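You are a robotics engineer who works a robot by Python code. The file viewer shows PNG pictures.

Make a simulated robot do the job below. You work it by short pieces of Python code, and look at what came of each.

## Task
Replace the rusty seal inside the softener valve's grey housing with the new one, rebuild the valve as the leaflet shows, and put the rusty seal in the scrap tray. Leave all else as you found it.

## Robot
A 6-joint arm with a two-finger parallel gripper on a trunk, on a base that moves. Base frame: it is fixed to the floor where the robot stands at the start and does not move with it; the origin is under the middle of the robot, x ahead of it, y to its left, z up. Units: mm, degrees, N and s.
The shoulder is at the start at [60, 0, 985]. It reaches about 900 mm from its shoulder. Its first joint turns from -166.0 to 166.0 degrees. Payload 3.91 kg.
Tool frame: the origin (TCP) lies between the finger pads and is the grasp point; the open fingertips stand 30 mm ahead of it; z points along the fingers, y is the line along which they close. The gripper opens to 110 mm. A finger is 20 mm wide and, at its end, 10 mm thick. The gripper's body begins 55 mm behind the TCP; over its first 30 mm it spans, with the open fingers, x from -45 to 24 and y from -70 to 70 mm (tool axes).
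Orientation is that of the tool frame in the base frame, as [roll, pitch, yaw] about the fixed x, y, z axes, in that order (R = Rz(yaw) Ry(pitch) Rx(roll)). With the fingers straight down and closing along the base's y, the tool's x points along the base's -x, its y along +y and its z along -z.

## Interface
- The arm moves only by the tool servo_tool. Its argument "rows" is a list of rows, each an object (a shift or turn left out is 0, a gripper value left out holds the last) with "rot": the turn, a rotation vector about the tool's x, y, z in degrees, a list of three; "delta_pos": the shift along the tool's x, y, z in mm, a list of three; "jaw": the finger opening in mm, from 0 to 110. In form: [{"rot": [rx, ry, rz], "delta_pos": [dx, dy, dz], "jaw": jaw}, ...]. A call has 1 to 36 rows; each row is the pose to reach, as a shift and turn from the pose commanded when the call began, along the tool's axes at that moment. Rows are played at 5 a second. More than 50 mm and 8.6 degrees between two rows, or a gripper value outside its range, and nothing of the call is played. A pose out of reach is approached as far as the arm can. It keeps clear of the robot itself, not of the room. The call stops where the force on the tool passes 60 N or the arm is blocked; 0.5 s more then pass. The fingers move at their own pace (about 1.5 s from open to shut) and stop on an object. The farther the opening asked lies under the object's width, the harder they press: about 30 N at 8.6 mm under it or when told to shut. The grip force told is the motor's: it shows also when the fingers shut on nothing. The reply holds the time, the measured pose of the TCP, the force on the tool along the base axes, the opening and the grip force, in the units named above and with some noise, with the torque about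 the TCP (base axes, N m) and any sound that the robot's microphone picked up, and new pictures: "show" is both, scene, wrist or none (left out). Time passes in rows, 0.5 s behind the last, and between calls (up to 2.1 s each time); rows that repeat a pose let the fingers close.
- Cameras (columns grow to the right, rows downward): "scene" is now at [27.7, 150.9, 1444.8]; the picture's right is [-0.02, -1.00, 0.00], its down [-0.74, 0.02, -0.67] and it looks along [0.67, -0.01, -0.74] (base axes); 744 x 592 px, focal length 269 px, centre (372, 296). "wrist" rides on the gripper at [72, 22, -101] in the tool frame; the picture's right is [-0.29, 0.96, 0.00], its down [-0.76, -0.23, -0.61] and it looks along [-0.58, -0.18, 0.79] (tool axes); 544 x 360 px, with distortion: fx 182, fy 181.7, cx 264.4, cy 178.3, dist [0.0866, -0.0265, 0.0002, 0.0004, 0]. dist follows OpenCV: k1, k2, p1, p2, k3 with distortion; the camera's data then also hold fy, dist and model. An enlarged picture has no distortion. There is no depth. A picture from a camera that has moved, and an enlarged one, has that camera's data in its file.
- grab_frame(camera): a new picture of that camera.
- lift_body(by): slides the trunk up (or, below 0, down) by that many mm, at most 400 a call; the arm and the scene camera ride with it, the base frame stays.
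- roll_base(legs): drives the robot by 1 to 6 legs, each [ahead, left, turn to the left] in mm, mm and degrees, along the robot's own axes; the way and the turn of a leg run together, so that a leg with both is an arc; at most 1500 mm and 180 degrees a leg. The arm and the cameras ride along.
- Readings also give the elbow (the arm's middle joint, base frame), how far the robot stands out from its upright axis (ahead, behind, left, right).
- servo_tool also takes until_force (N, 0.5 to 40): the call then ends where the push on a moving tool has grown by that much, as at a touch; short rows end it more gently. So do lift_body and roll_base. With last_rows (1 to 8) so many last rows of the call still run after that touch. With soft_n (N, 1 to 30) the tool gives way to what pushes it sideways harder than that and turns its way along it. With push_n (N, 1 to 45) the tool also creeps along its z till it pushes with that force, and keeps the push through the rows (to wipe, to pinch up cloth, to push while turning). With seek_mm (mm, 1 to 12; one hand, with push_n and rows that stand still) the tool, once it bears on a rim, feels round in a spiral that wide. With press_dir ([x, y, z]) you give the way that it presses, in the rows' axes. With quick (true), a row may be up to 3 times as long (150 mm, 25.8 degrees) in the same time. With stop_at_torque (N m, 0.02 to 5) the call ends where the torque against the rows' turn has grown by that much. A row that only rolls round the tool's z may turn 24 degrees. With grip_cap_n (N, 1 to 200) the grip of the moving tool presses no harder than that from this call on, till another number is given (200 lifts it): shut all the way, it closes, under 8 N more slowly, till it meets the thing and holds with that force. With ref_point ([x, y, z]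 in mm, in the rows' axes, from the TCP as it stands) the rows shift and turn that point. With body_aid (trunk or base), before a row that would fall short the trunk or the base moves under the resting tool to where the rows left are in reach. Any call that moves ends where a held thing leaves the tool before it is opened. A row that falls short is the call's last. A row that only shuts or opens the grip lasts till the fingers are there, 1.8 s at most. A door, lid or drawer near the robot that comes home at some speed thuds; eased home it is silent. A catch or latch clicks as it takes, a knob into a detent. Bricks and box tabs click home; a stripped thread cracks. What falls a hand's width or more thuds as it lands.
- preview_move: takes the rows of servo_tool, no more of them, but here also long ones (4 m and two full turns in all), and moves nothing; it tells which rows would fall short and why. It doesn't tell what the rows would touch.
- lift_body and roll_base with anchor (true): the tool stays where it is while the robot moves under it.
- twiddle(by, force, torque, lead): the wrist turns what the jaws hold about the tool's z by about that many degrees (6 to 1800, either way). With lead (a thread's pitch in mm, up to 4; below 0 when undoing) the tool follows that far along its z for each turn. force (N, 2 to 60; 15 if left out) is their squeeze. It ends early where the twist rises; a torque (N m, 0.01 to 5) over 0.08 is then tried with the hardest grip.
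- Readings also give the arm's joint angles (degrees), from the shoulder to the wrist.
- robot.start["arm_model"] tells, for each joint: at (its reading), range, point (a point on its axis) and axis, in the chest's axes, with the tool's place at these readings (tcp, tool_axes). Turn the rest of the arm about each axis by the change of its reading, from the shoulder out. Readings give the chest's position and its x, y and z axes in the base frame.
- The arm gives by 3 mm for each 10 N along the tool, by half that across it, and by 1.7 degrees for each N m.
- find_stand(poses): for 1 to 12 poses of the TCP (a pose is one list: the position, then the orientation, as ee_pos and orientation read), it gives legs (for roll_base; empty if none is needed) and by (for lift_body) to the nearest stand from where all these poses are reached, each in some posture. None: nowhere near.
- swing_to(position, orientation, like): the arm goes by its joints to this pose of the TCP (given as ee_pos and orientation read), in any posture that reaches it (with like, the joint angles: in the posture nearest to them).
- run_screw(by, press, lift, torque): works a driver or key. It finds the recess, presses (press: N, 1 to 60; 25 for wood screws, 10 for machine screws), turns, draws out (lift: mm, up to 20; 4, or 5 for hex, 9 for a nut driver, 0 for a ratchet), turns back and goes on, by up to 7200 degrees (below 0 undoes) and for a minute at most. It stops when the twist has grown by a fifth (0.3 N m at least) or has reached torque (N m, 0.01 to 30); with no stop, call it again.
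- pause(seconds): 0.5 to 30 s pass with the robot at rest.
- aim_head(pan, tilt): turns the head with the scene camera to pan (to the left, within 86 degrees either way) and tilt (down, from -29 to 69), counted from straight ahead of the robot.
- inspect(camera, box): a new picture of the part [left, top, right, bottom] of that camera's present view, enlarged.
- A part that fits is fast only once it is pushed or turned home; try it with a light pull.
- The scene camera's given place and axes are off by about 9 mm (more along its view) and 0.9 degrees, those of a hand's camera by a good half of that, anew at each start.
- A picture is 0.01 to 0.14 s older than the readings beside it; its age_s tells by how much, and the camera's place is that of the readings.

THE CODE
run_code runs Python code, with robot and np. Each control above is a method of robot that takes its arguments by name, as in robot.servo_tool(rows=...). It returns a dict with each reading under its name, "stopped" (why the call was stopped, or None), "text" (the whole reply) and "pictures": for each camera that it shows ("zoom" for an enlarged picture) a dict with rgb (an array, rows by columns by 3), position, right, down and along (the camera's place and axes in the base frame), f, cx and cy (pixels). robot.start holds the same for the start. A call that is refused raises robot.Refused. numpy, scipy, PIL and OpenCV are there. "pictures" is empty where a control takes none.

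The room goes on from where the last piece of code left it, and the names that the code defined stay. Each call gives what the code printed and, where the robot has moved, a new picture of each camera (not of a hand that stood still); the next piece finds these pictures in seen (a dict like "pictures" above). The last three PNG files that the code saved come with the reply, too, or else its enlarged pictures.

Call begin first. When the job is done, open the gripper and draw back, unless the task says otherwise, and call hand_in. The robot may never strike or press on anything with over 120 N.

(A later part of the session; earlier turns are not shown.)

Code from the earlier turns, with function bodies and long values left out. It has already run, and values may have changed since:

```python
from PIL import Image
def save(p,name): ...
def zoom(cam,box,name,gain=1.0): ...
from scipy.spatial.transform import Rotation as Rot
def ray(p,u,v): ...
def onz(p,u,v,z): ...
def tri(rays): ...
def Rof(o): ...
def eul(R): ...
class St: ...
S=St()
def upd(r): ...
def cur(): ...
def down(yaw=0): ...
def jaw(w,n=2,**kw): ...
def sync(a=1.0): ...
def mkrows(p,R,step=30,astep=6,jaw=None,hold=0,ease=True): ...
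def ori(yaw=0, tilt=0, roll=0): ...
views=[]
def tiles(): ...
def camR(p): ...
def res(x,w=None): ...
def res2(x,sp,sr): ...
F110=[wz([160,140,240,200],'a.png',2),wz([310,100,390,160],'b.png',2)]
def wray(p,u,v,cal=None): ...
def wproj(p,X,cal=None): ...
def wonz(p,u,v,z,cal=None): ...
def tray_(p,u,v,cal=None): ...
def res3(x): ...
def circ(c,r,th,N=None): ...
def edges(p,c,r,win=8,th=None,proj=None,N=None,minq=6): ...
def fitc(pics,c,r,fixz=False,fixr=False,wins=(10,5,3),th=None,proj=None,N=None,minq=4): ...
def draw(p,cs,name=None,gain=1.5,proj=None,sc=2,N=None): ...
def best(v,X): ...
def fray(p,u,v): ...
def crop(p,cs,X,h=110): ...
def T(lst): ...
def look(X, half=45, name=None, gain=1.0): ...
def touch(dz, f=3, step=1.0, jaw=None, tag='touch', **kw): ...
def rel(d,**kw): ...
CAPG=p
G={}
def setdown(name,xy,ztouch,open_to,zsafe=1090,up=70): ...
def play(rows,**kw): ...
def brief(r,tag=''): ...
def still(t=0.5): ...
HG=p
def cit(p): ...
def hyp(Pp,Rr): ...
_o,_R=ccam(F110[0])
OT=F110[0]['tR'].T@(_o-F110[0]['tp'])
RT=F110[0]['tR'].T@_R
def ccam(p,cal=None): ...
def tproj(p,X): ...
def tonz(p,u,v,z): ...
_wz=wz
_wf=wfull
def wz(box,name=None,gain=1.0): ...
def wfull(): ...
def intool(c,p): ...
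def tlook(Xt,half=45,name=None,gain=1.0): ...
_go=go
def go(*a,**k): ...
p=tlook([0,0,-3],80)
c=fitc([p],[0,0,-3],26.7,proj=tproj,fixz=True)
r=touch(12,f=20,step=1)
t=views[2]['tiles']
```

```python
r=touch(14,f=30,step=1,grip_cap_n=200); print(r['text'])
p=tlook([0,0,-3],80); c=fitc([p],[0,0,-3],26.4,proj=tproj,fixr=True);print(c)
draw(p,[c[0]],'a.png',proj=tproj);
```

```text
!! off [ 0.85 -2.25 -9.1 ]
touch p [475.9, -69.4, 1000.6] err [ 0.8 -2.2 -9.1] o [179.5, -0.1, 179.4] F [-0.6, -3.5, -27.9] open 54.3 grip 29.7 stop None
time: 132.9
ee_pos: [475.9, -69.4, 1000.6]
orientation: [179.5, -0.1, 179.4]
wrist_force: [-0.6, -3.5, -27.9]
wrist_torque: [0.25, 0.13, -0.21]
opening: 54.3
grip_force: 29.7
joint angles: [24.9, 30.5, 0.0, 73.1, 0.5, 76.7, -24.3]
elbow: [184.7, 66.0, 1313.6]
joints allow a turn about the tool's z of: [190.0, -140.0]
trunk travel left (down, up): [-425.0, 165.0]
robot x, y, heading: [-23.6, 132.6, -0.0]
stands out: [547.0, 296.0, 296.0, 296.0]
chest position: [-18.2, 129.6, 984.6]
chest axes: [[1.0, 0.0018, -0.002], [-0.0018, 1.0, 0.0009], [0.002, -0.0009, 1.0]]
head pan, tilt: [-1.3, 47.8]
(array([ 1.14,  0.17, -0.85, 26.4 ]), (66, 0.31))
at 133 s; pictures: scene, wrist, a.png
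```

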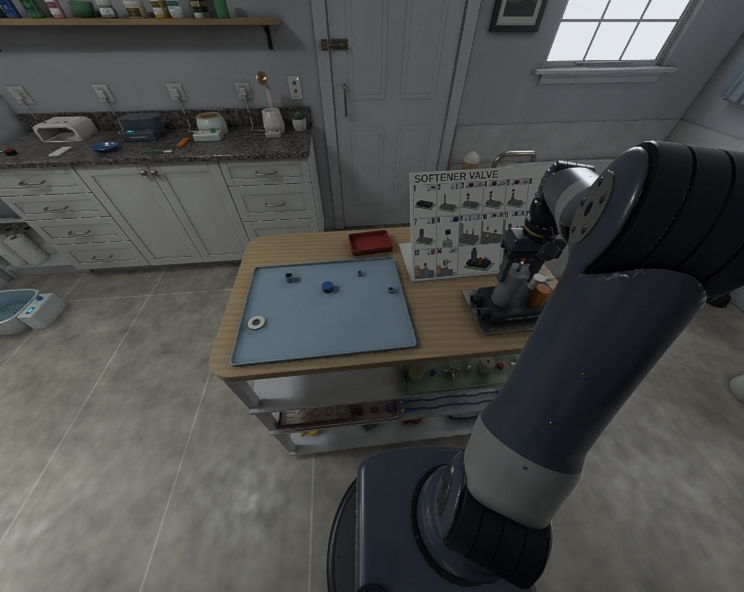

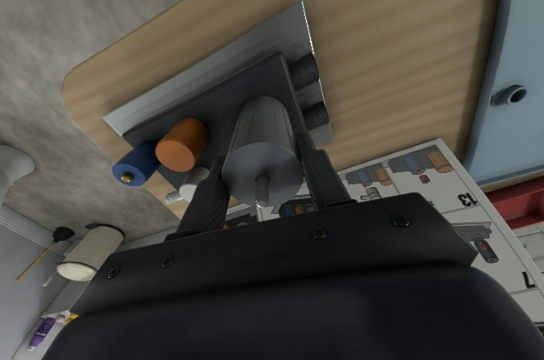

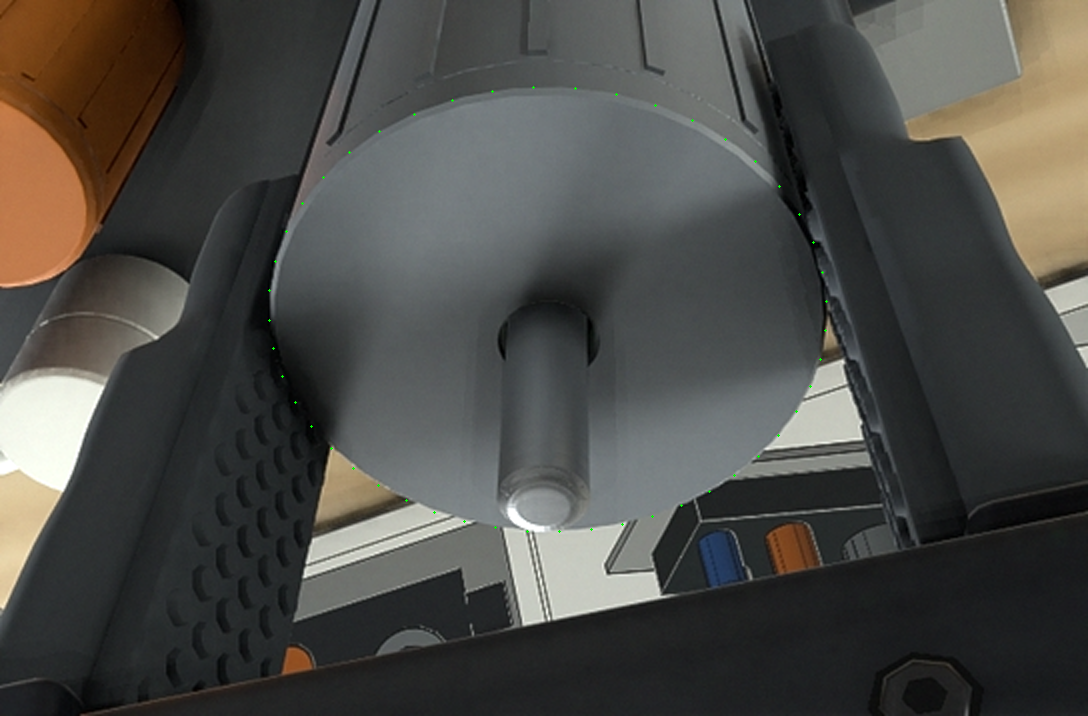

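```python
za=zoom('scene',[455,255,555,335],'a.png',1.6)
wa=wz([240,0,360,120],'c.png',1.4)
for i in range(3):
    rel([0,0,-3.5],step=1,hold=2); print(S.r['wrist_torque'])
zb=zoom('scene',[455,255,555,335],'b.png',1.6)
```

```text
!! off [-0.15 -0.75 -9.1 ]
go p [474.9, -67.9, 997.1] err [-0.2 -0.8 -9.1] o [180.0, -0.1, 179.4] F [-1.06, 2.71, -22.19] open 54.3 grip 29.6 stop None
[0.07, 0.08, -0.31]
go p [475.1, -66.5, 996.9] err [ 0.1  0.7 -5.8] o [-179.9, -0.1, 179.4] F [-2.24, 4.25, -16.06] open 54.3 grip 29.3 stop None
[-0.03, 0.13, -0.28]
go p [475.1, -66.5, 996.9] err [ 0.1  0.7 -2.3] o [-179.9, -0.1, 179.4] F [-2.3, 4.77, -10.1] open 54.3 grip 29.1 stop None
[-0.01, 0.16, -0.32]
at 138 s; pictures: scene, wrist, a.png, c.png, b.png
```

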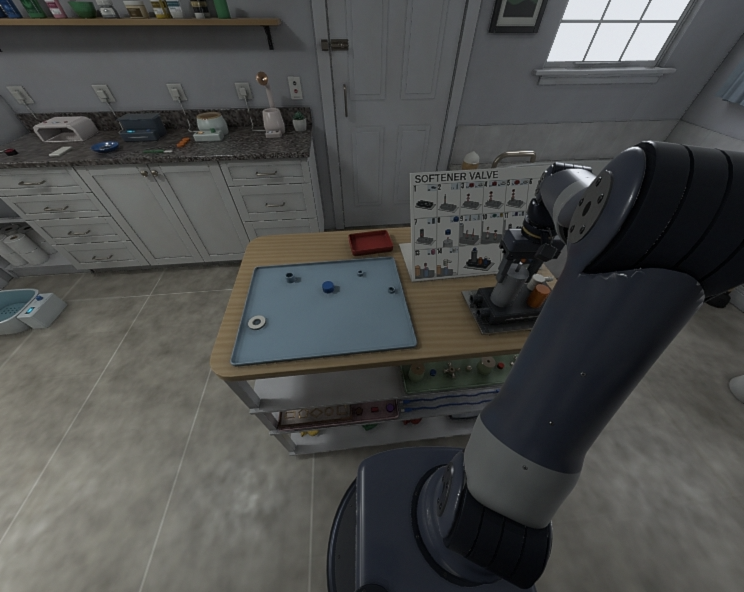

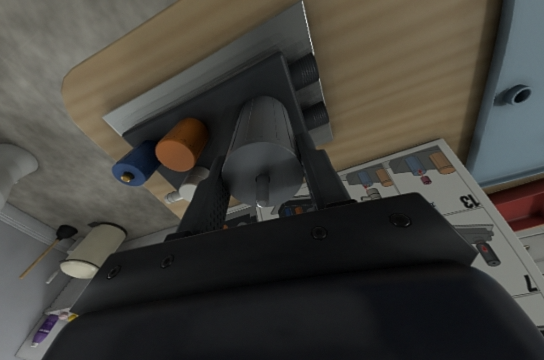

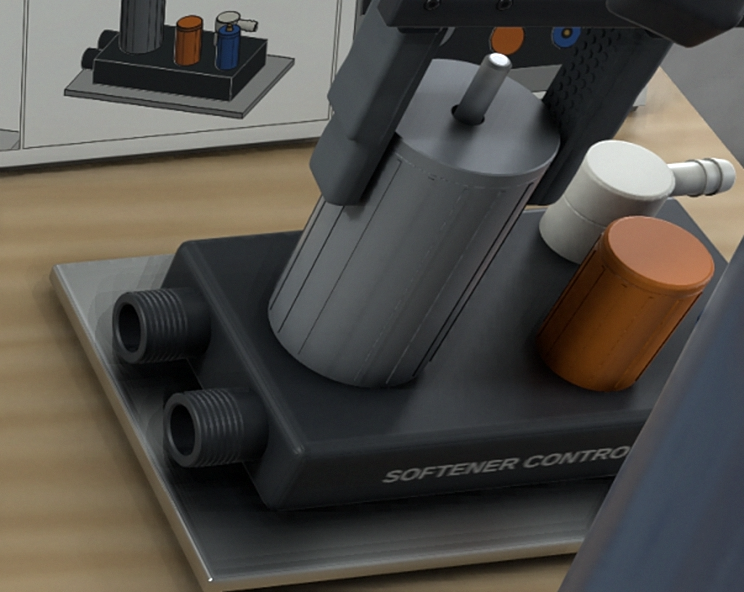

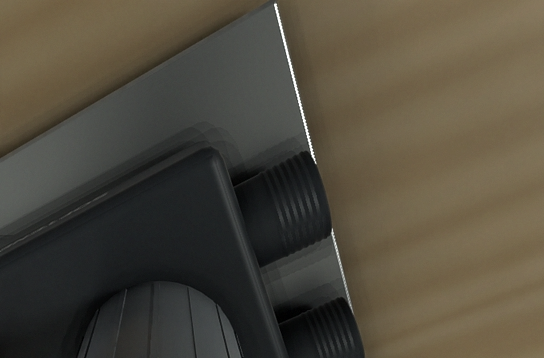

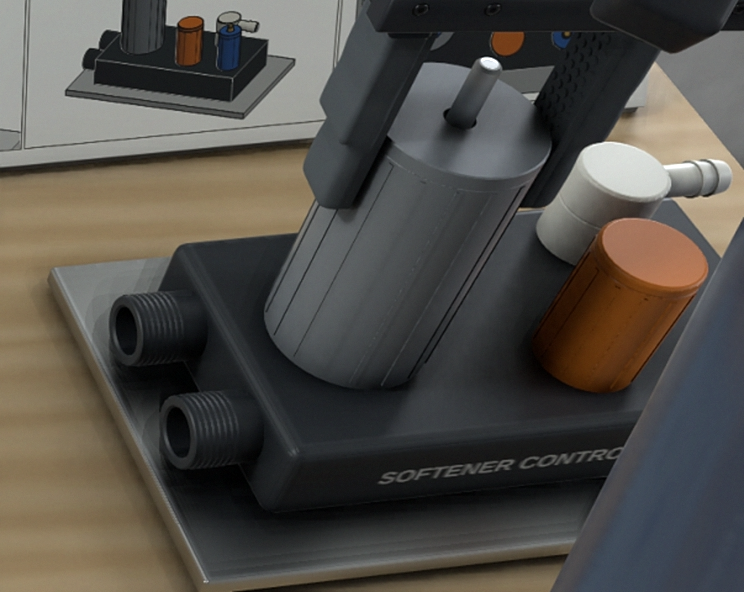

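```python
rel([0,0,-3.5],step=1,hold=2)
jaw(70,3); brief(still())
p=tlook([0,0,-3],80); c=fitc([p],[0,0,-2],26.4,proj=tproj,fixr=True);print(c)
```

```text
go p [475.1, -66.6, 996.9] err [0.1 0.6 1.2] o [-179.9, 0.3, 179.5] F [-2.47, 4.8, -1.41] open 54.3 grip 29.5 stop None
jaw p [475.5, -66.8, 996.5] err [0.4 0.4 0.8] o [-179.9, 0.2, 179.5] F [-1.15, 0.78, -1.32] open 70.2 grip 0.1 stop None
 p [476.7, -66.6, 997.2] err [1.6 0.6 1.5] o [-179.9, 0.2, 179.5] F [-0.08, -0.2, -0.14] open 70.2 grip 0.1 stop None
(array([ 1.17,  0.48, -1.02, 26.4 ]), (84, 0.26))
at 142 s; pictures: scene, wrist, 261_zoom.png
```

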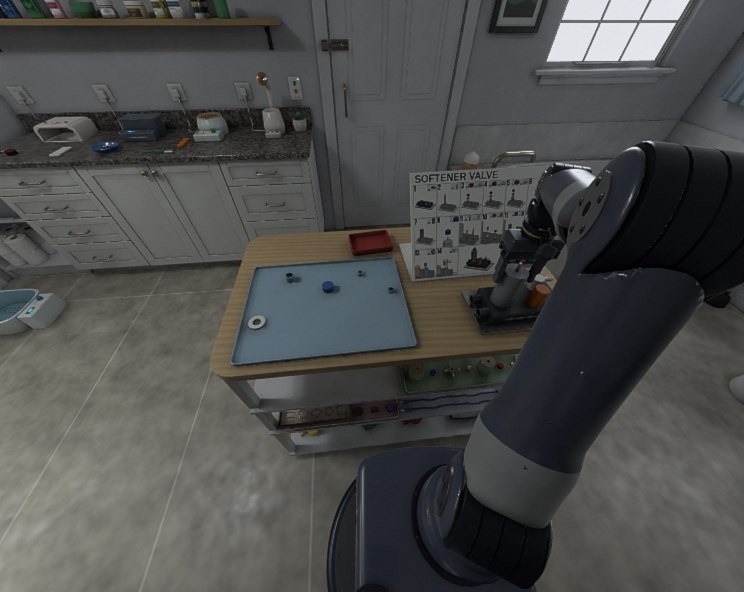

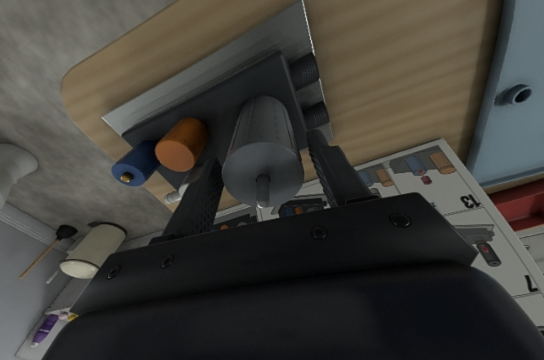

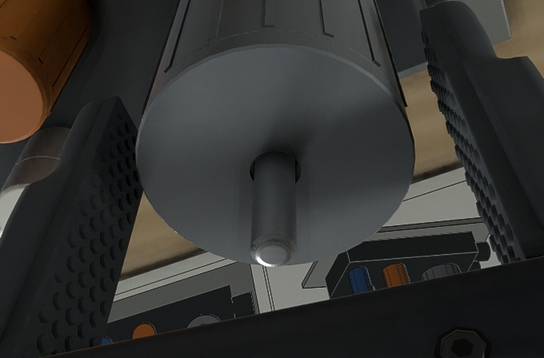

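```python
rel([-0.9,0.3,-2],hold=2)
jaw(0,4); brief(still()); print(S.r['wrist_torque'])
p=tlook([0,0,-3],80); c=fitc([p],[0,0,-2],26.4,proj=tproj,fixr=True);print(c); HG3=p
G['housing']=(cur()[0].copy(),S.cp.copy(),S.cR.copy())
def twist(deg,step=1.5,tq=0.5,dz=0,tag='twist'):
    # deg>0: anticlockwise seen from above
    n=int(np.ceil(abs(deg)/step)); cp,cR=S.cp.copy(),S.cR.copy(); y0=S.r['orientation'][2]
    rows=[{'rot':[0,0,-deg*(i+1)/n],'delta_pos':[0,0,-dz*(i+1)/n]} for i in range(n)]
    r=play(rows,stop_at_torque=tq)
    if r['stopped']:
        a=(r['orientation'][2]-y0+180)%360-180
        S.cR=cR@Rot.from_euler('z',-a,degrees=True).as_matrix(); S.cp=cp+[0,0,dz*a/deg]
    brief(r,tag); print('  torque',r['wrist_torque']); return r
r=twist(15)
zb=zoom('scene',[455,255,555,335],'b.png',1.6)
```

```text
go p [474.3, -65.7, 994.1] err [0.1 1.2 0.4] o [-179.8, 0.2, 179.9] F [-0.2, -0.03, -0.43] open 70.2 grip 0.0 stop None
jaw p [474.1, -65.4, 993.6] err [-0.1  1.5 -0.1] o [-179.8, 0.1, 179.9] F [-1.34, 1.49, 0.12] open 54.1 grip 29.5 stop None
 p [474.1, -65.4, 993.6] err [-0.1  1.5 -0.1] o [-179.8, 0.1, 179.9] F [-1.97, 2.64, -0.07] open 54.1 grip 30.1 stop None
[-0.04, -0.03, 0.0]
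(array([-0.33,  0.18, -4.96, 26.4 ]), (76, 0.31))
twist p [474.1, -65.9, 993.7] err [-0.1  1.   0. ] o [-179.9, 0.0, -165.3] F [-2.8, 0.2, 0.2] open 54.1 grip 30.4 stop None
  torque [0.0, -0.06, -0.24]
at 148 s; pictures: scene, wrist, b.png
```

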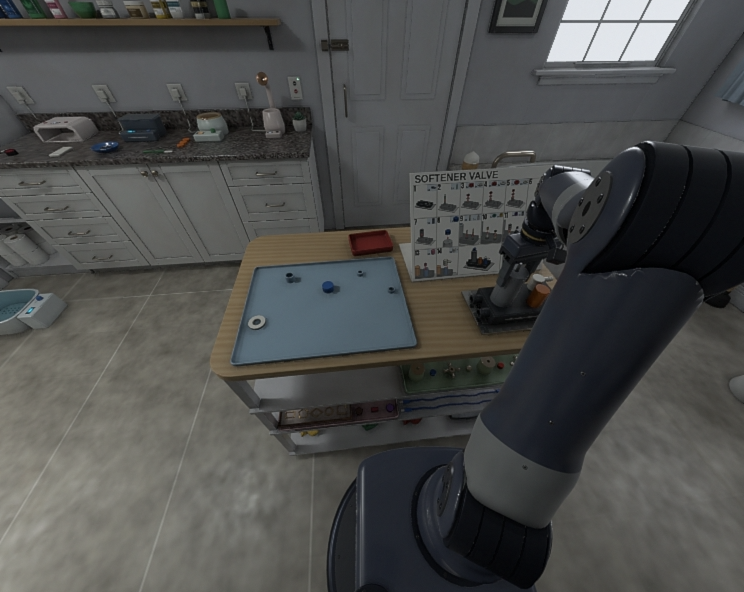

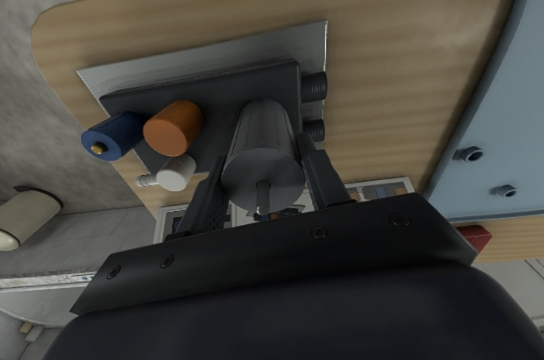

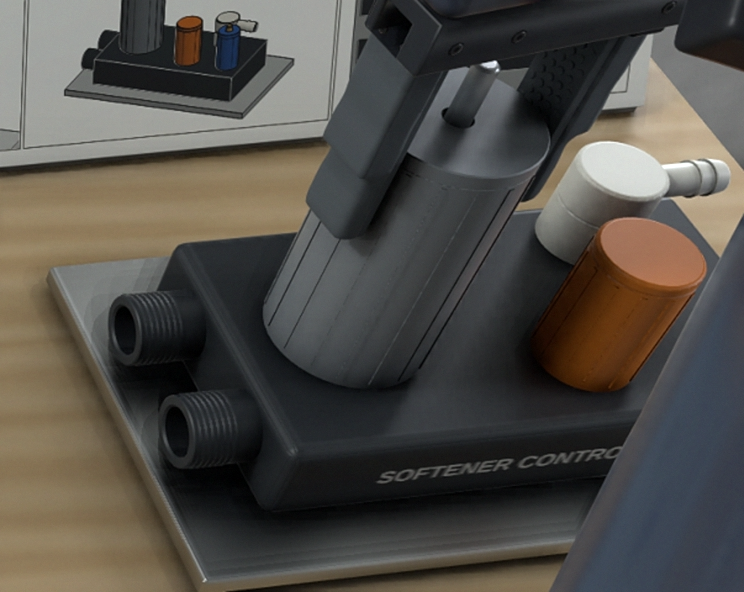

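```python
for i in range(4):
    r=twist(10,step=1.5,tq=0.4)
    if r['stopped'] or 'heard' in r['text']: break
zb=zoom('scene',[455,255,555,335],'b.png',1.6)
```

```text
twist p [474.9, -69.3, 992.4] err [ 0.7 -2.4 -1.3] o [-179.8, 0.0, -155.1] F [-1.9, 0.2, 1.9] open 54.1 grip 29.8 stop None
  torque [0.02, -0.01, -0.04]
twist p [475.1, -69.5, 992.5] err [ 0.9 -2.6 -1.2] o [-179.8, -0.1, -145.1] F [-0.8, -3.6, 1.9] open 54.1 grip 29.9 stop None
  torque [0.0, 0.0, 0.0]
twist p [475.3, -69.8, 992.6] err [ 1.1 -2.9 -1.1] o [-179.9, 0.0, -135.1] F [0.8, -3.5, 1.0] open 54.1 grip 29.9 stop None
  torque [0.06, 0.0, -0.07]
twist p [475.4, -67.7, 993.3] err [ 1.2 -0.8 -0.4] o [-179.8, -0.1, -124.9] F [1.3, -2.7, 1.6] open 54.1 grip 29.6 stop None
  torque [0.06, 0.02, -0.05]
at 154 s; pictures: scene, wrist, b.png
```

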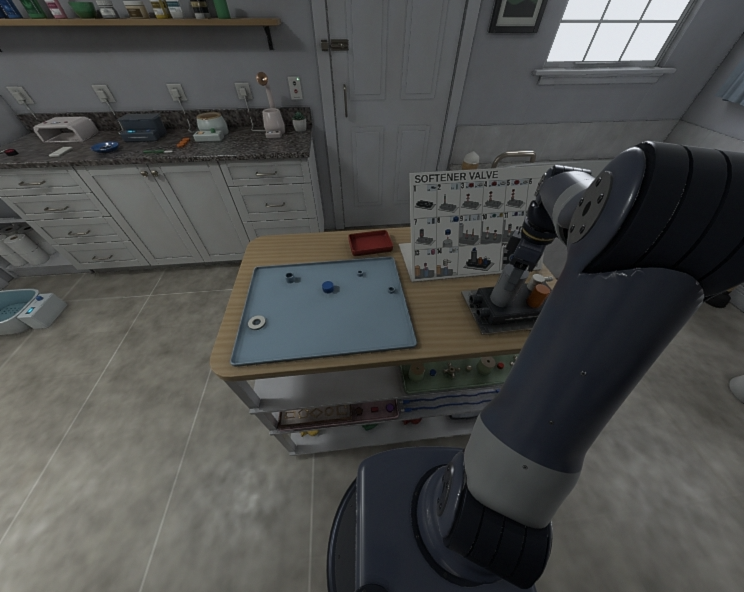

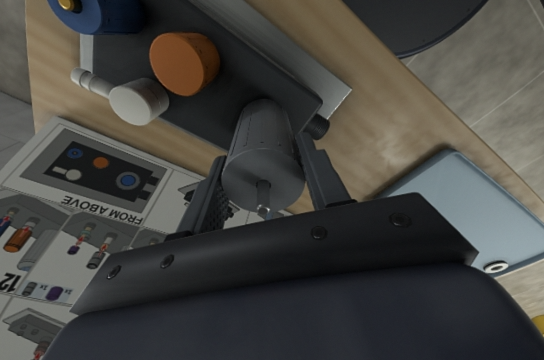

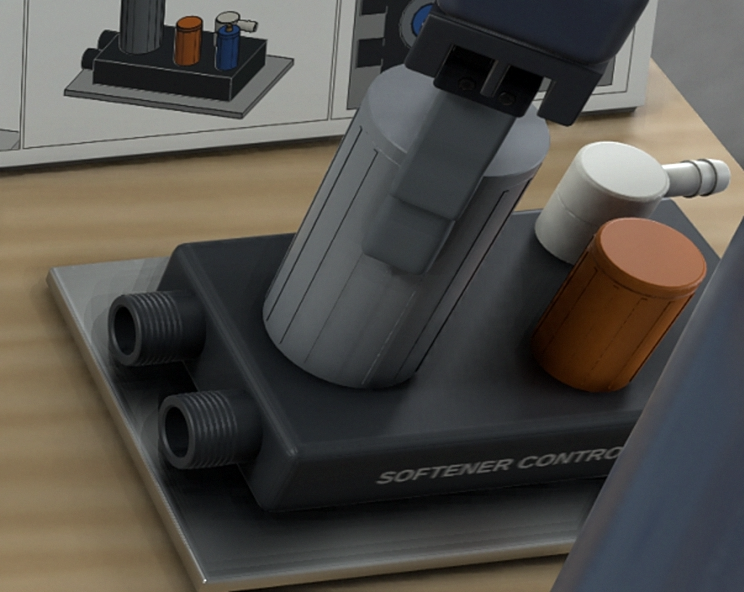

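```python
z0=S.cp[2]
r=touch(10,f=7,step=1)
zb=zoom('scene',[455,255,555,335],'b.png',1.6)
```

```text
touch p [475.4, -67.7, 993.3] err [ 1.2 -0.8  0. ] o [-179.8, 0.0, -124.9] F [1.2, -2.8, -0.1] open 54.1 grip 29.7 stop stopped in row 5: (force)
at 156 s; pictures: scene, wrist, b.png
```

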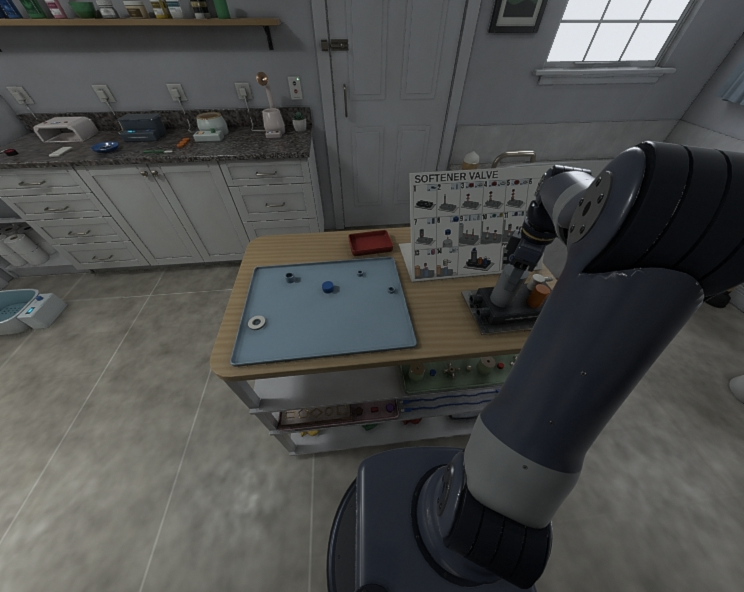

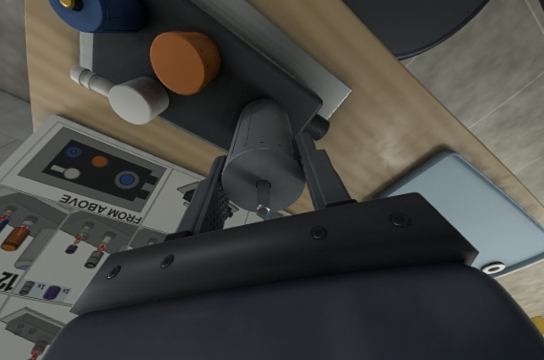

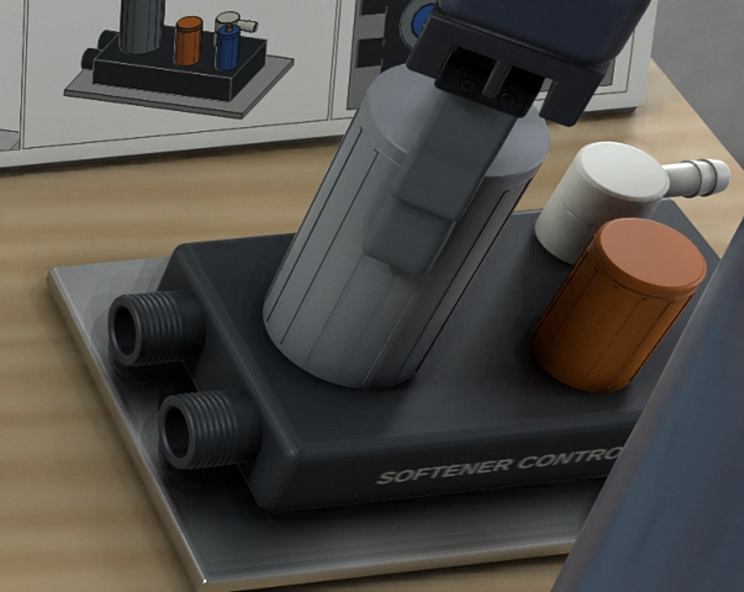

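```python
tot=55
for d in (20,17,33):
    r=twist(d,step=2,tq=0.3); tot+=d
    if r['stopped']: break
    r=touch(7,f=7,step=1); print(tot)
    if not r['stopped']: break
zb=zoom('scene',[455,255,555,335],'b.png',1.6)
print(S.r['text'])
```

```text
twist p [475.3, -69.4, 994.3] err [ 1.1 -2.5  1. ] o [-179.8, 0.0, -104.8] F [3.8, -2.7, -0.1] open 54.1 grip 29.5 stop None
  torque [-0.01, -0.02, -0.04]
touch p [475.3, -69.3, 994.3] err [ 1.1 -2.4  0. ] o [-179.8, 0.0, -104.7] F [3.3, -2.7, -0.6] open 54.1 grip 29.6 stop stopped in row 5: (force)
75
twist p [476.9, -69.5, 993.2] err [ 2.7 -2.6 -1.1] o [-179.8, -0.1, -88.1] F [6.4, -5.0, 1.0] open 54.1 grip 29.7 stop None
  torque [-0.06, -0.17, -0.03]
touch p [476.9, -69.5, 993.2] err [ 2.7 -2.6  0. ] o [-179.8, -0.1, -88.0] F [4.4, -2.4, -2.4] open 54.1 grip 30.1 stop stopped in row 4: (force)
92
twist p [476.9, -68.1, 994.7] err [ 2.7 -1.2  1.5] o [-179.8, -0.3, -55.0] F [10.3, -3.9, -2.2] open 54.1 grip 29.3 stop None
  torque [0.05, 0.2, -0.06]
touch p [476.9, -68.1, 994.7] err [ 2.7 -1.2  0. ] o [-179.8, -0.3, -54.9] F [9.3, -3.9, -2.8] open 54.1 grip 29.8 stop stopped in row 4: (force)
125
time: 168.2
ee_pos: [476.9, -68.1, 994.7]
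orientation: [-179.8, -0.3, -54.9]
wrist_force: [9.3, -3.9, -2.8]
wrist_torque: [-0.02, 0.08, -0.02]
opening: 54.1
grip_force: 29.8
joint angles: [24.6, 30.7, 0.0, 73.8, 0.0, 75.0, -149.6]
elbow: [186.5, 64.9, 1313.0]
joints allow a turn about the tool's z of: [320.0, -20.0]
trunk travel left (down, up): [-425.0, 165.0]
robot x, y, heading: [-23.6, 132.6, -0.0]
stands out: [557.0, 296.0, 296.0, 296.0]
chest position: [-18.7, 132.0, 984.9]
chest axes: [[1.0, 0.0018, -0.0014], [-0.0018, 1.0, 0.0003], [0.0014, -0.0003, 1.0]]
head pan, tilt: [-1.3, 47.8]
stopped in row 4: the force on the tool changed by as much as was asked; the commanded pose now lies on the row's line, as far along as the tool got
at 168 s; pictures: scene, wrist, b.png
```

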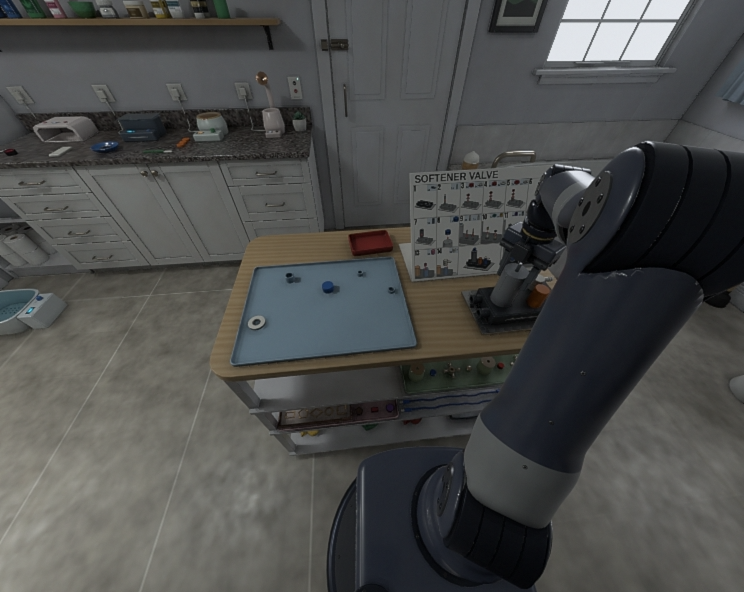

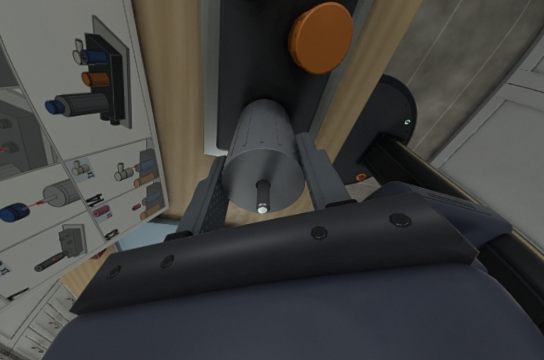

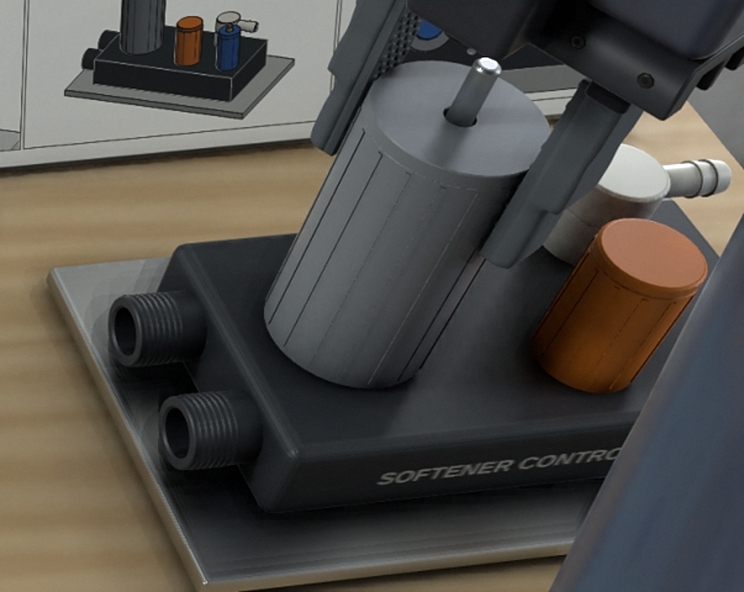

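```python
def relieve(n=3,thr=1.5,z=False):
    for i in range(n):
        F=np.array(still()['mean force'])
        if not z: F[2]=0
        if np.linalg.norm(F)<thr: break
        rel(np.clip(F*[0.15,0.15,0.3],-2,2),hold=1,quiet=True)
    brief(still(),'relieved')
relieve(z=True)
p=tlook([0,0,-3],80); c=fitc([p],[0,0,-4],26.4,proj=tproj,fixr=True);print(c)
Image.fromarray(np.vstack([draw(HG3,[],gain=1.6),draw(p,[],gain=1.6)])).save('a.png')
r=touch(7,f=7,step=1)
```

```text
relieved p [476.9, -68.1, 994.7] err [ 0.5 -0.2  0.3] o [-179.8, -0.2, -54.7] F [1.4, 0.2, -1.26] open 54.1 grip 30.1 stop None
(array([-1.3 , -0.19, -4.11, 26.4 ]), (77, 0.37))
touch p [476.9, -68.1, 994.7] err [ 0.5 -0.2  0. ] o [-179.8, -0.2, -54.7] F [0.6, 0.4, -1.8] open 54.1 grip 29.7 stop stopped in row 5: (force)
at 173 s; pictures: scene, wrist, a.png
```

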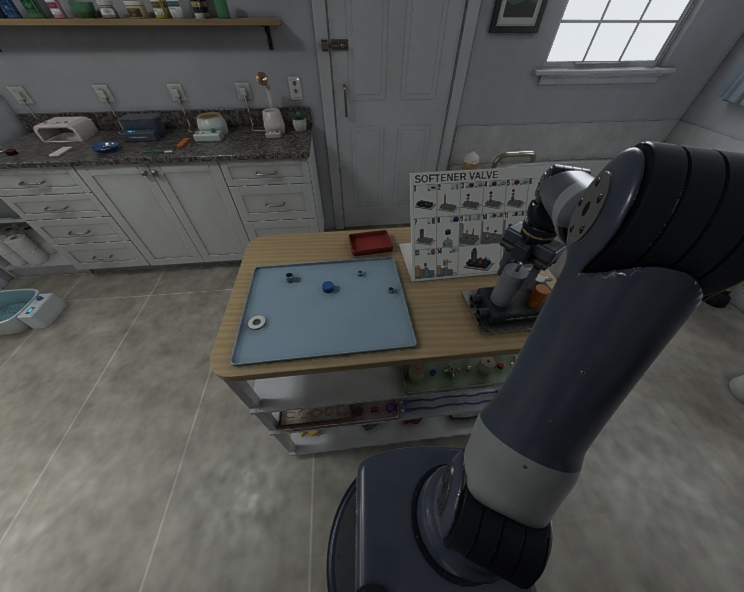

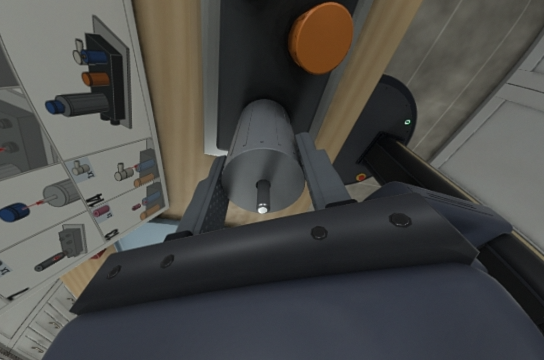

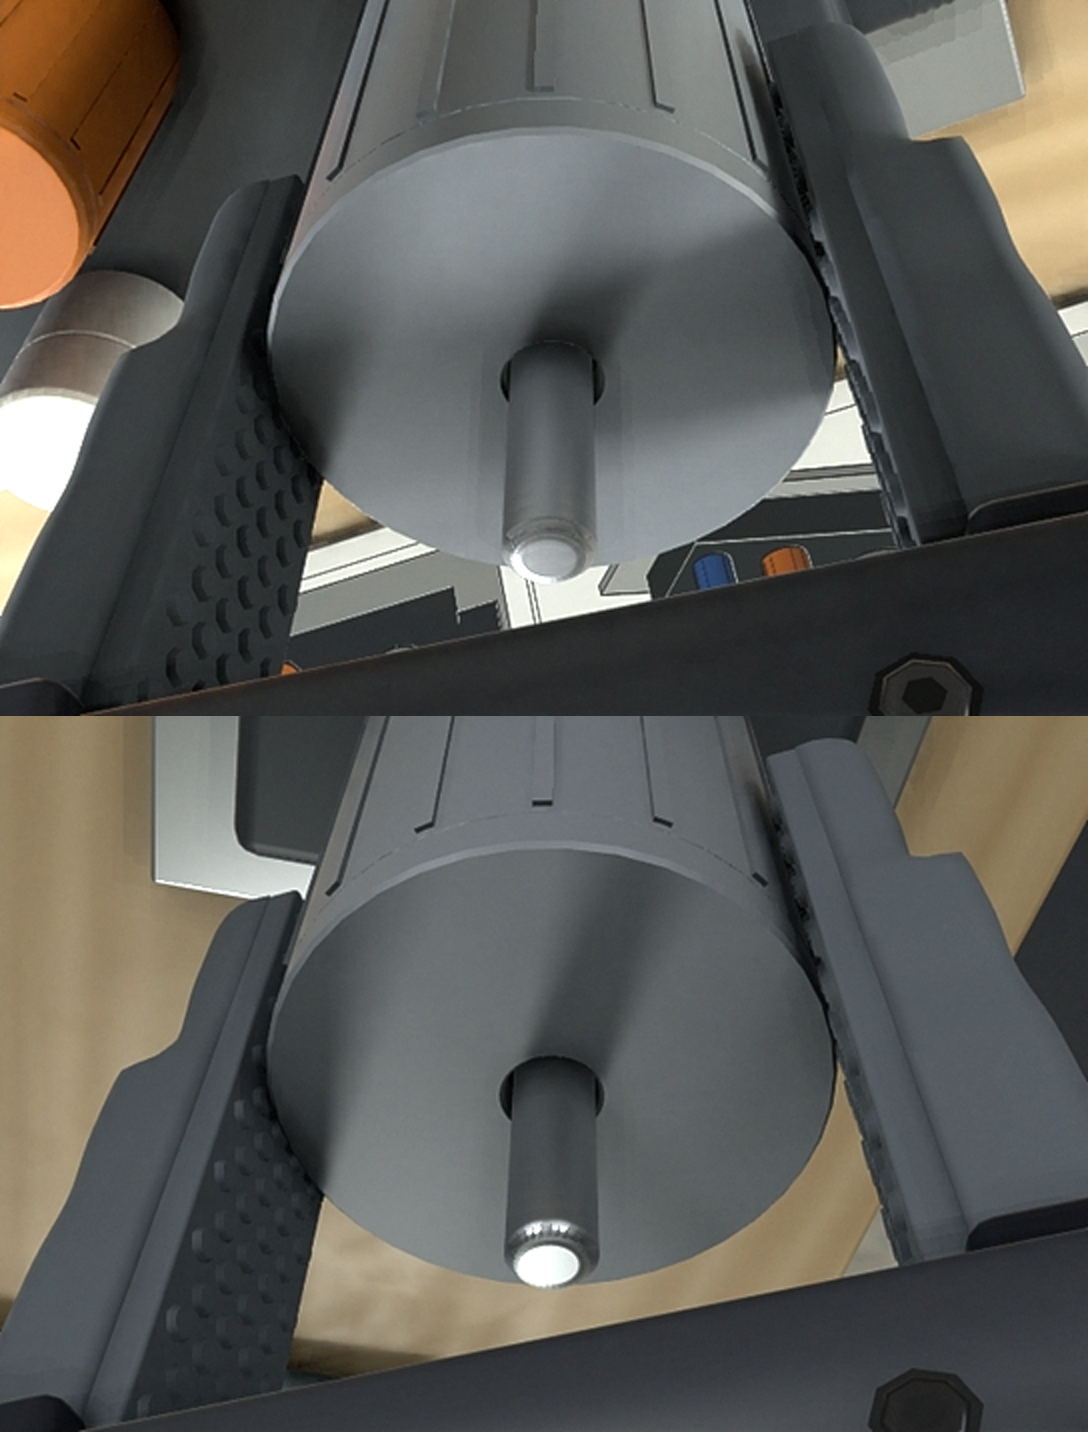

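```python
AX=np.array([475.6,-66.6])
jaw(68,3)
go([*AX,994.7],ori(-120),astep=8,hold=2); still()
p=tlook([0,0,-3],80); c=fitc([p],[0,0,-4.3],26.4,proj=tproj,fixz=True);print(c)
jaw(0,4); relieve()
for d in (35,30,30,30,30,30,30):
    r=twist(d,step=3,tq=0.3,dz=d/120); tot+=d
    if r['stopped']: break
    if np.linalg.norm(r['wrist_force'][:2])>4: relieve()
    r=touch(6,f=6,step=1); print(tot)
    if not r['stopped']: break
zb=zoom('scene',[455,255,555,335],'b.png',1.6)
```

```text
jaw p [476.4, -68.2, 994.9] err [-0.  -0.3  0.2] o [-179.8, -0.2, -54.7] F [0.01, 0.11, -0.19] open 68.3 grip 0.1 stop None
go p [476.6, -65.9, 994.2] err [ 1.   0.7 -0.5] o [-180.0, -0.2, -31.8] F [-0.8, -0.1, 0.3] open 68.3 grip 0.0 stop None out of reach, approached as far as the arm can: row 5 (row 5: joint 6 at its end (1 is at the shoulder); short by 1.0 mm and 8.0 degrees)
(array([ 0.58,  0.64, -4.3 , 26.16]), (81, 0.33))
jaw p [476.1, -66.3, 993.7] err [ 0.5  0.3 -1. ] o [179.9, -0.2, -31.9] F [-1.45, -0.54, 0.18] open 54.2 grip 29.8 stop None
relieved p [476.1, -66.3, 993.7] err [ 1.6  0.8 -1. ] o [179.9, -0.2, -31.9] F [-2.89, -2.81, -0.1] open 54.2 grip 29.7 stop None
twist p [476.1, -66.3, 993.7] err [ 1.6  0.8 -1.3] o [180.0, -0.2, -31.2] F [-1.7, -7.3, 0.1] open 54.2 grip 29.5 stop None out of reach, approached as far as the arm can: row 2 (row 2: joint 6 at its end (1 is at the shoulder); short by 2.0 mm and 5.0 degrees)
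  torque [0.18, 0.03, -0.05]
relieved p [476.0, -66.5, 993.5] err [ 1.4  5.3 -1.5] o [179.7, -0.8, -31.3] F [8.95, -16.34, -0.22] open 54.0 grip 29.3 stop None
touch p [476.4, -65.7, 995.1] err [1.8 6.1 0. ] o [179.8, -0.6, -31.2] F [0.4, -3.6, 0.4] open 54.1 grip 29.9 stop stopped in row 4: (force)
160
!! off [ 1.79  6.12 -0.25]
twist p [476.4, -65.7, 995.1] err [ 1.8  6.1 -0.2] o [179.8, -0.6, -31.2] F [0.1, -6.9, 0.1] open 54.1 grip 29.8 stop None out of reach, approached as far as the arm can: row 1 (row 1: joint 6 at its end (1 is at the shoulder); short by 1.0 mm and 3.0 degrees)
  torque [0.66, -0.14, 0.06]
!! off [ 1.78  6.98 -0.25]
!! off [ 1.61  7.98 -0.25]
!! off [ 1.03  9.29 -0.25]
relieved p [476.3, -65.6, 995.1] err [ 1.   9.4 -0.2] o [179.7, -1.1, -31.2] F [5.73, -11.38, -0.1] open 54.3 grip 29.8 stop None
touch p [476.3, -65.7, 995.1] err [1.  9.3 0. ] o [179.7, -1.1, -31.3] F [1.4, -3.1, -0.1] open 54.1 grip 29.4 stop stopped in row 4: (force)
190
!! off [ 1.03  9.29 -0.25]
twist p [476.3, -65.7, 995.1] err [ 1.   9.3 -0.2] o [179.7, -1.1, -31.3] F [0.5, -4.5, -0.1] open 54.1 grip 29.8 stop None out of reach, approached as far as the arm can: row 1 (row 1: joint 6 at its end (1 is at the shoulder); short by 1.0 mm and 3.0 degrees)
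  torque [0.01, 0.05, 0.03]
!! off [ 0.93 10.1  -0.25]
!! off [ 0.76 11.07 -0.25]
!! off [ 0.61 12.33 -0.25]
relieved p [476.3, -65.6, 995.1] err [ 0.6 12.3 -0.2] o [179.7, -1.2, -31.3] F [0.68, -12.9, -0.29] open 54.1 grip 29.7 stop None
touch p [476.3, -65.7, 995.2] err [ 0.6 12.2  0. ] o [179.7, -1.1, -31.2] F [0.3, -5.3, 0.6] open 54.1 grip 29.8 stop stopped in row 4: (force)
220
!! off [ 0.61 12.33 -0.25]
twist p [476.3, -65.6, 995.2] err [ 0.6 12.3 -0.2] o [179.7, -1.2, -30.9] F [-1.6, -7.3, -0.6] open 54.1 grip 30.2 stop None out of reach, approached as far as the arm can: row 2 (row 2: joint 6 at its end (1 is at the shoulder); short by 3.0 mm and 5.0 degrees)
  torque [0.27, -0.09, 0.03]
!! off [ 0.86 13.58 -0.35]
!! off [ 1.3  15.21 -0.35]
!! off [ 2.1  17.39 -0.35]
relieved p [476.6, -65.3, 995.1] err [ 2.2 17.5 -0.4] o [179.6, -1.3, -30.9] F [-9.54, -17.16, -0.03] open 54.2 grip 29.7 stop None
touch p [477.0, -62.9, 995.1] err [ 2.6 19.9  0. ] o [179.8, -1.2, -31.0] F [-2.1, -2.0, 0.2] open 54.2 grip 29.9 stop stopped in row 4: (force)
250
!! off [ 2.6  19.99 -0.25]
twist p [477.0, -62.8, 995.1] err [ 2.6 20.  -0.2] o [179.8, -1.2, -31.0] F [-1.7, -6.4, 1.0] open 54.2 grip 30.1 stop None out of reach, approached as far as the arm can: row 1 (row 1: joint 6 at its end (1 is at the shoulder); short by 1.0 mm and 3.0 degrees)
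  torque [0.7, -0.15, 0.05]
!! off [ 2.87 20.65 -0.25]
!! off [ 3.19 21.31 -0.25]
!! off [ 3.94 21.89 -0.25]
relieved p [477.0, -62.9, 995.1] err [ 3.9 21.9 -0.2] o [179.8, -1.1, -31.1] F [-7.31, -3.52, -0.15] open 54.2 grip 29.0 stop None
touch p [477.0, -62.9, 995.1] err [ 3.9 21.9  0. ] o [179.8, -1.1, -31.1] F [-6.0, -2.6, 0.6] open 54.2 grip 30.2 stop stopped in row 5: (force)
280
!! off [ 4.04 21.99 -0.25]
twist p [477.1, -62.8, 995.1] err [ 4.  22.  -0.2] o [179.7, -1.1, -30.6] F [-9.9, -9.1, 0.6] open 54.2 grip 29.6 stop None out of reach, approached as far as the arm can: row 2 (row 2: joint 6 at its end (1 is at the shoulder); short by 2.0 mm and 5.0 degrees)
  torque [0.7, -0.22, -0.05]
!! off [ 5.47 23.32 -0.35]
!! off [ 7.77 24.29 -0.25]
!! off [ 9.87 24.56 -0.15]
relieved p [476.6, -63.3, 994.7] err [ 9.  24.2 -0.6] o [179.5, -0.9, -30.4] F [-15.73, 1.03, 0.86] open 54.2 grip 30.2 stop None
touch p [476.7, -63.2, 994.5] err [ 9.1 24.3  0. ] o [179.6, -0.5, -30.5] F [-5.2, 0.1, -0.2] open 54.2 grip 29.7 stop stopped in row 5: (force)
310
!! off [ 9.07 24.16 -0.25]
twist p [476.7, -63.3, 994.5] err [ 9.1 24.2 -0.2] o [179.6, -0.5, -30.4] F [-6.0, -0.2, -0.3] open 54.2 grip 29.9 stop None out of reach, approached as far as the arm can: row 1 (row 1: joint 6 at its end (1 is at the shoulder); short by 0.0 mm and 3.0 degrees)
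  torque [0.15, -0.1, 0.02]
!! off [ 9.9  24.28 -0.25]
!! off [10.67 24.38 -0.25]
!! off [11.49 24.49 -0.25]
relieved p [476.7, -63.3, 994.5] err [11.5 24.5 -0.2] o [179.6, -0.5, -31.0] F [-2.87, 1.17, -0.01] open 54.2 grip 29.3 stop None
touch p [476.7, -63.3, 994.5] err [11.5 24.5  0. ] o [179.7, -0.5, -31.0] F [-4.3, 2.4, -0.5] open 54.2 grip 29.6 stop stopped in row 5: (force)
340
at 218 s; pictures: scene, wrist, b.png
```

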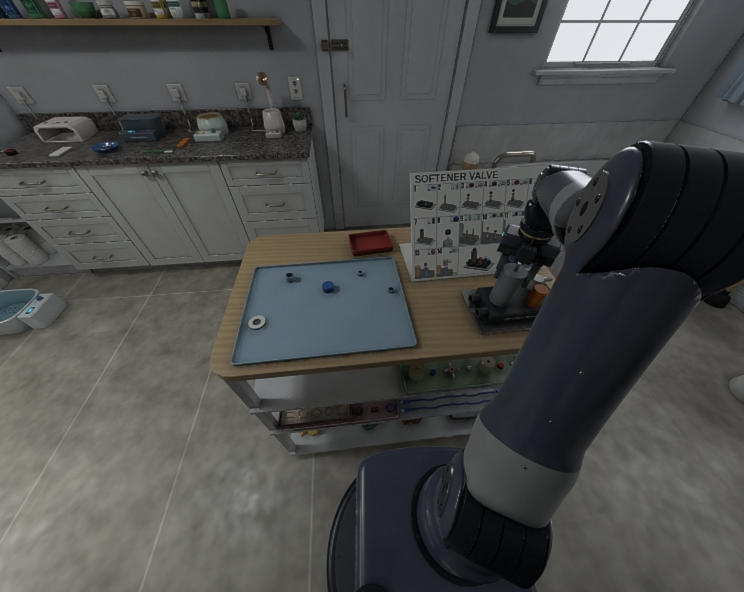

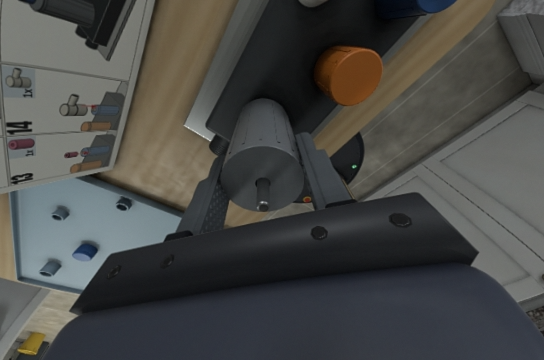

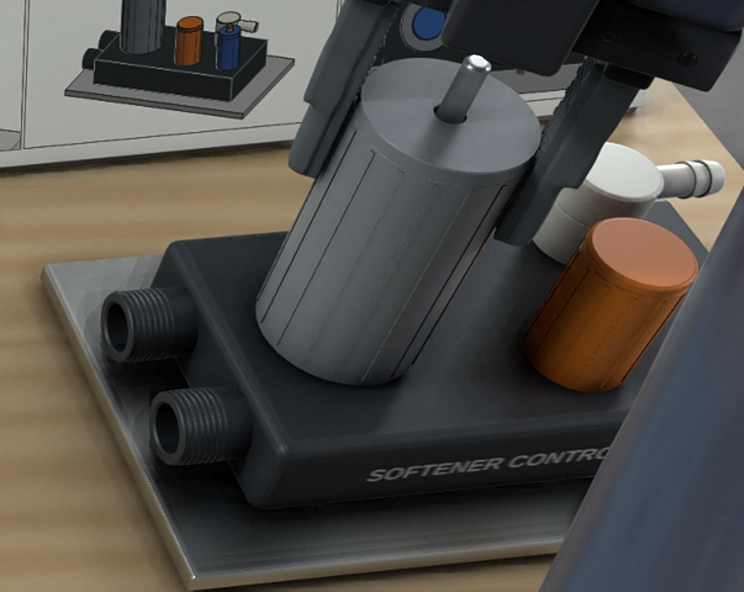

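```python
tot=125
jaw(72,3); still(); sync(); brief(S.r)
_play=play
def play(rows,**kw):
    r=_play(rows,**kw)
    if 'out of reach' in r['text']:
        sync(); brief(r,'SHORT'); raise RuntimeError('fell short')
    da=np.linalg.norm(Rot.from_matrix(S.cR.T@cur()[1]).as_rotvec(degrees=True))
    if da>3 or np.linalg.norm(cur()[0]-S.cp)>12:
        brief(r,'MISMATCH'); raise RuntimeError('tracking mismatch')
    return r
def yawnow(): 
    x=S.cR[:,0]; return np.degrees(np.arctan2(-x[1],-x[0]))
print(yawnow())
xy=S.cp[:2].copy()
for y in (100,30): go([*xy,994.7],ori(y),astep=8,hold=2)
go([*xy,994.7],ori(0),astep=8,hold=2); still()
p=tlook([0,0,-3],80); c=fitc([p],[0,0,-4.3],26.4,proj=tproj,fixz=True,wins=(20,10,5,3));print(c,S.cp+S.cR@c[0][:3])
draw(p,[c[0]],'a.png',proj=tproj);
```

```text
jaw p [479.0, -65.5, 994.2] err [13.8 22.3 -0.3] o [179.0, -0.7, -31.1] F [-0.58, 0.48, -0.42] open 72.5 grip 0.0 stop None
 p [478.9, -65.5, 994.2] err [0. 0. 0.] o [179.0, -0.7, -31.1] F [0.3, -0.16, -0.2] open 72.5 grip 0.1 stop None
148.90000000000003
go p [478.3, -66.1, 994.6] err [-0.6 -0.6 -0.1] o [-179.9, 0.1, -79.4] F [0.07, -0.11, 0.4] open 72.5 grip 0.0 stop None
go p [479.1, -66.1, 995.2] err [ 0.2 -0.6  0.5] o [179.9, -0.1, -149.4] F [0.13, 0.22, 0.12] open 72.5 grip 0.2 stop None
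go p [478.2, -65.3, 994.6] err [-0.7  0.2 -0.1] o [179.7, 0.3, -179.7] F [0.01, 0.07, 0.15] open 72.5 grip 0.0 stop None
(array([ 1.97,  2.29, -4.3 , 26.49]), (84, 0.24)) [476.93 -63.21 999.  ]
at 227 s; pictures: scene, wrist, a.png
```

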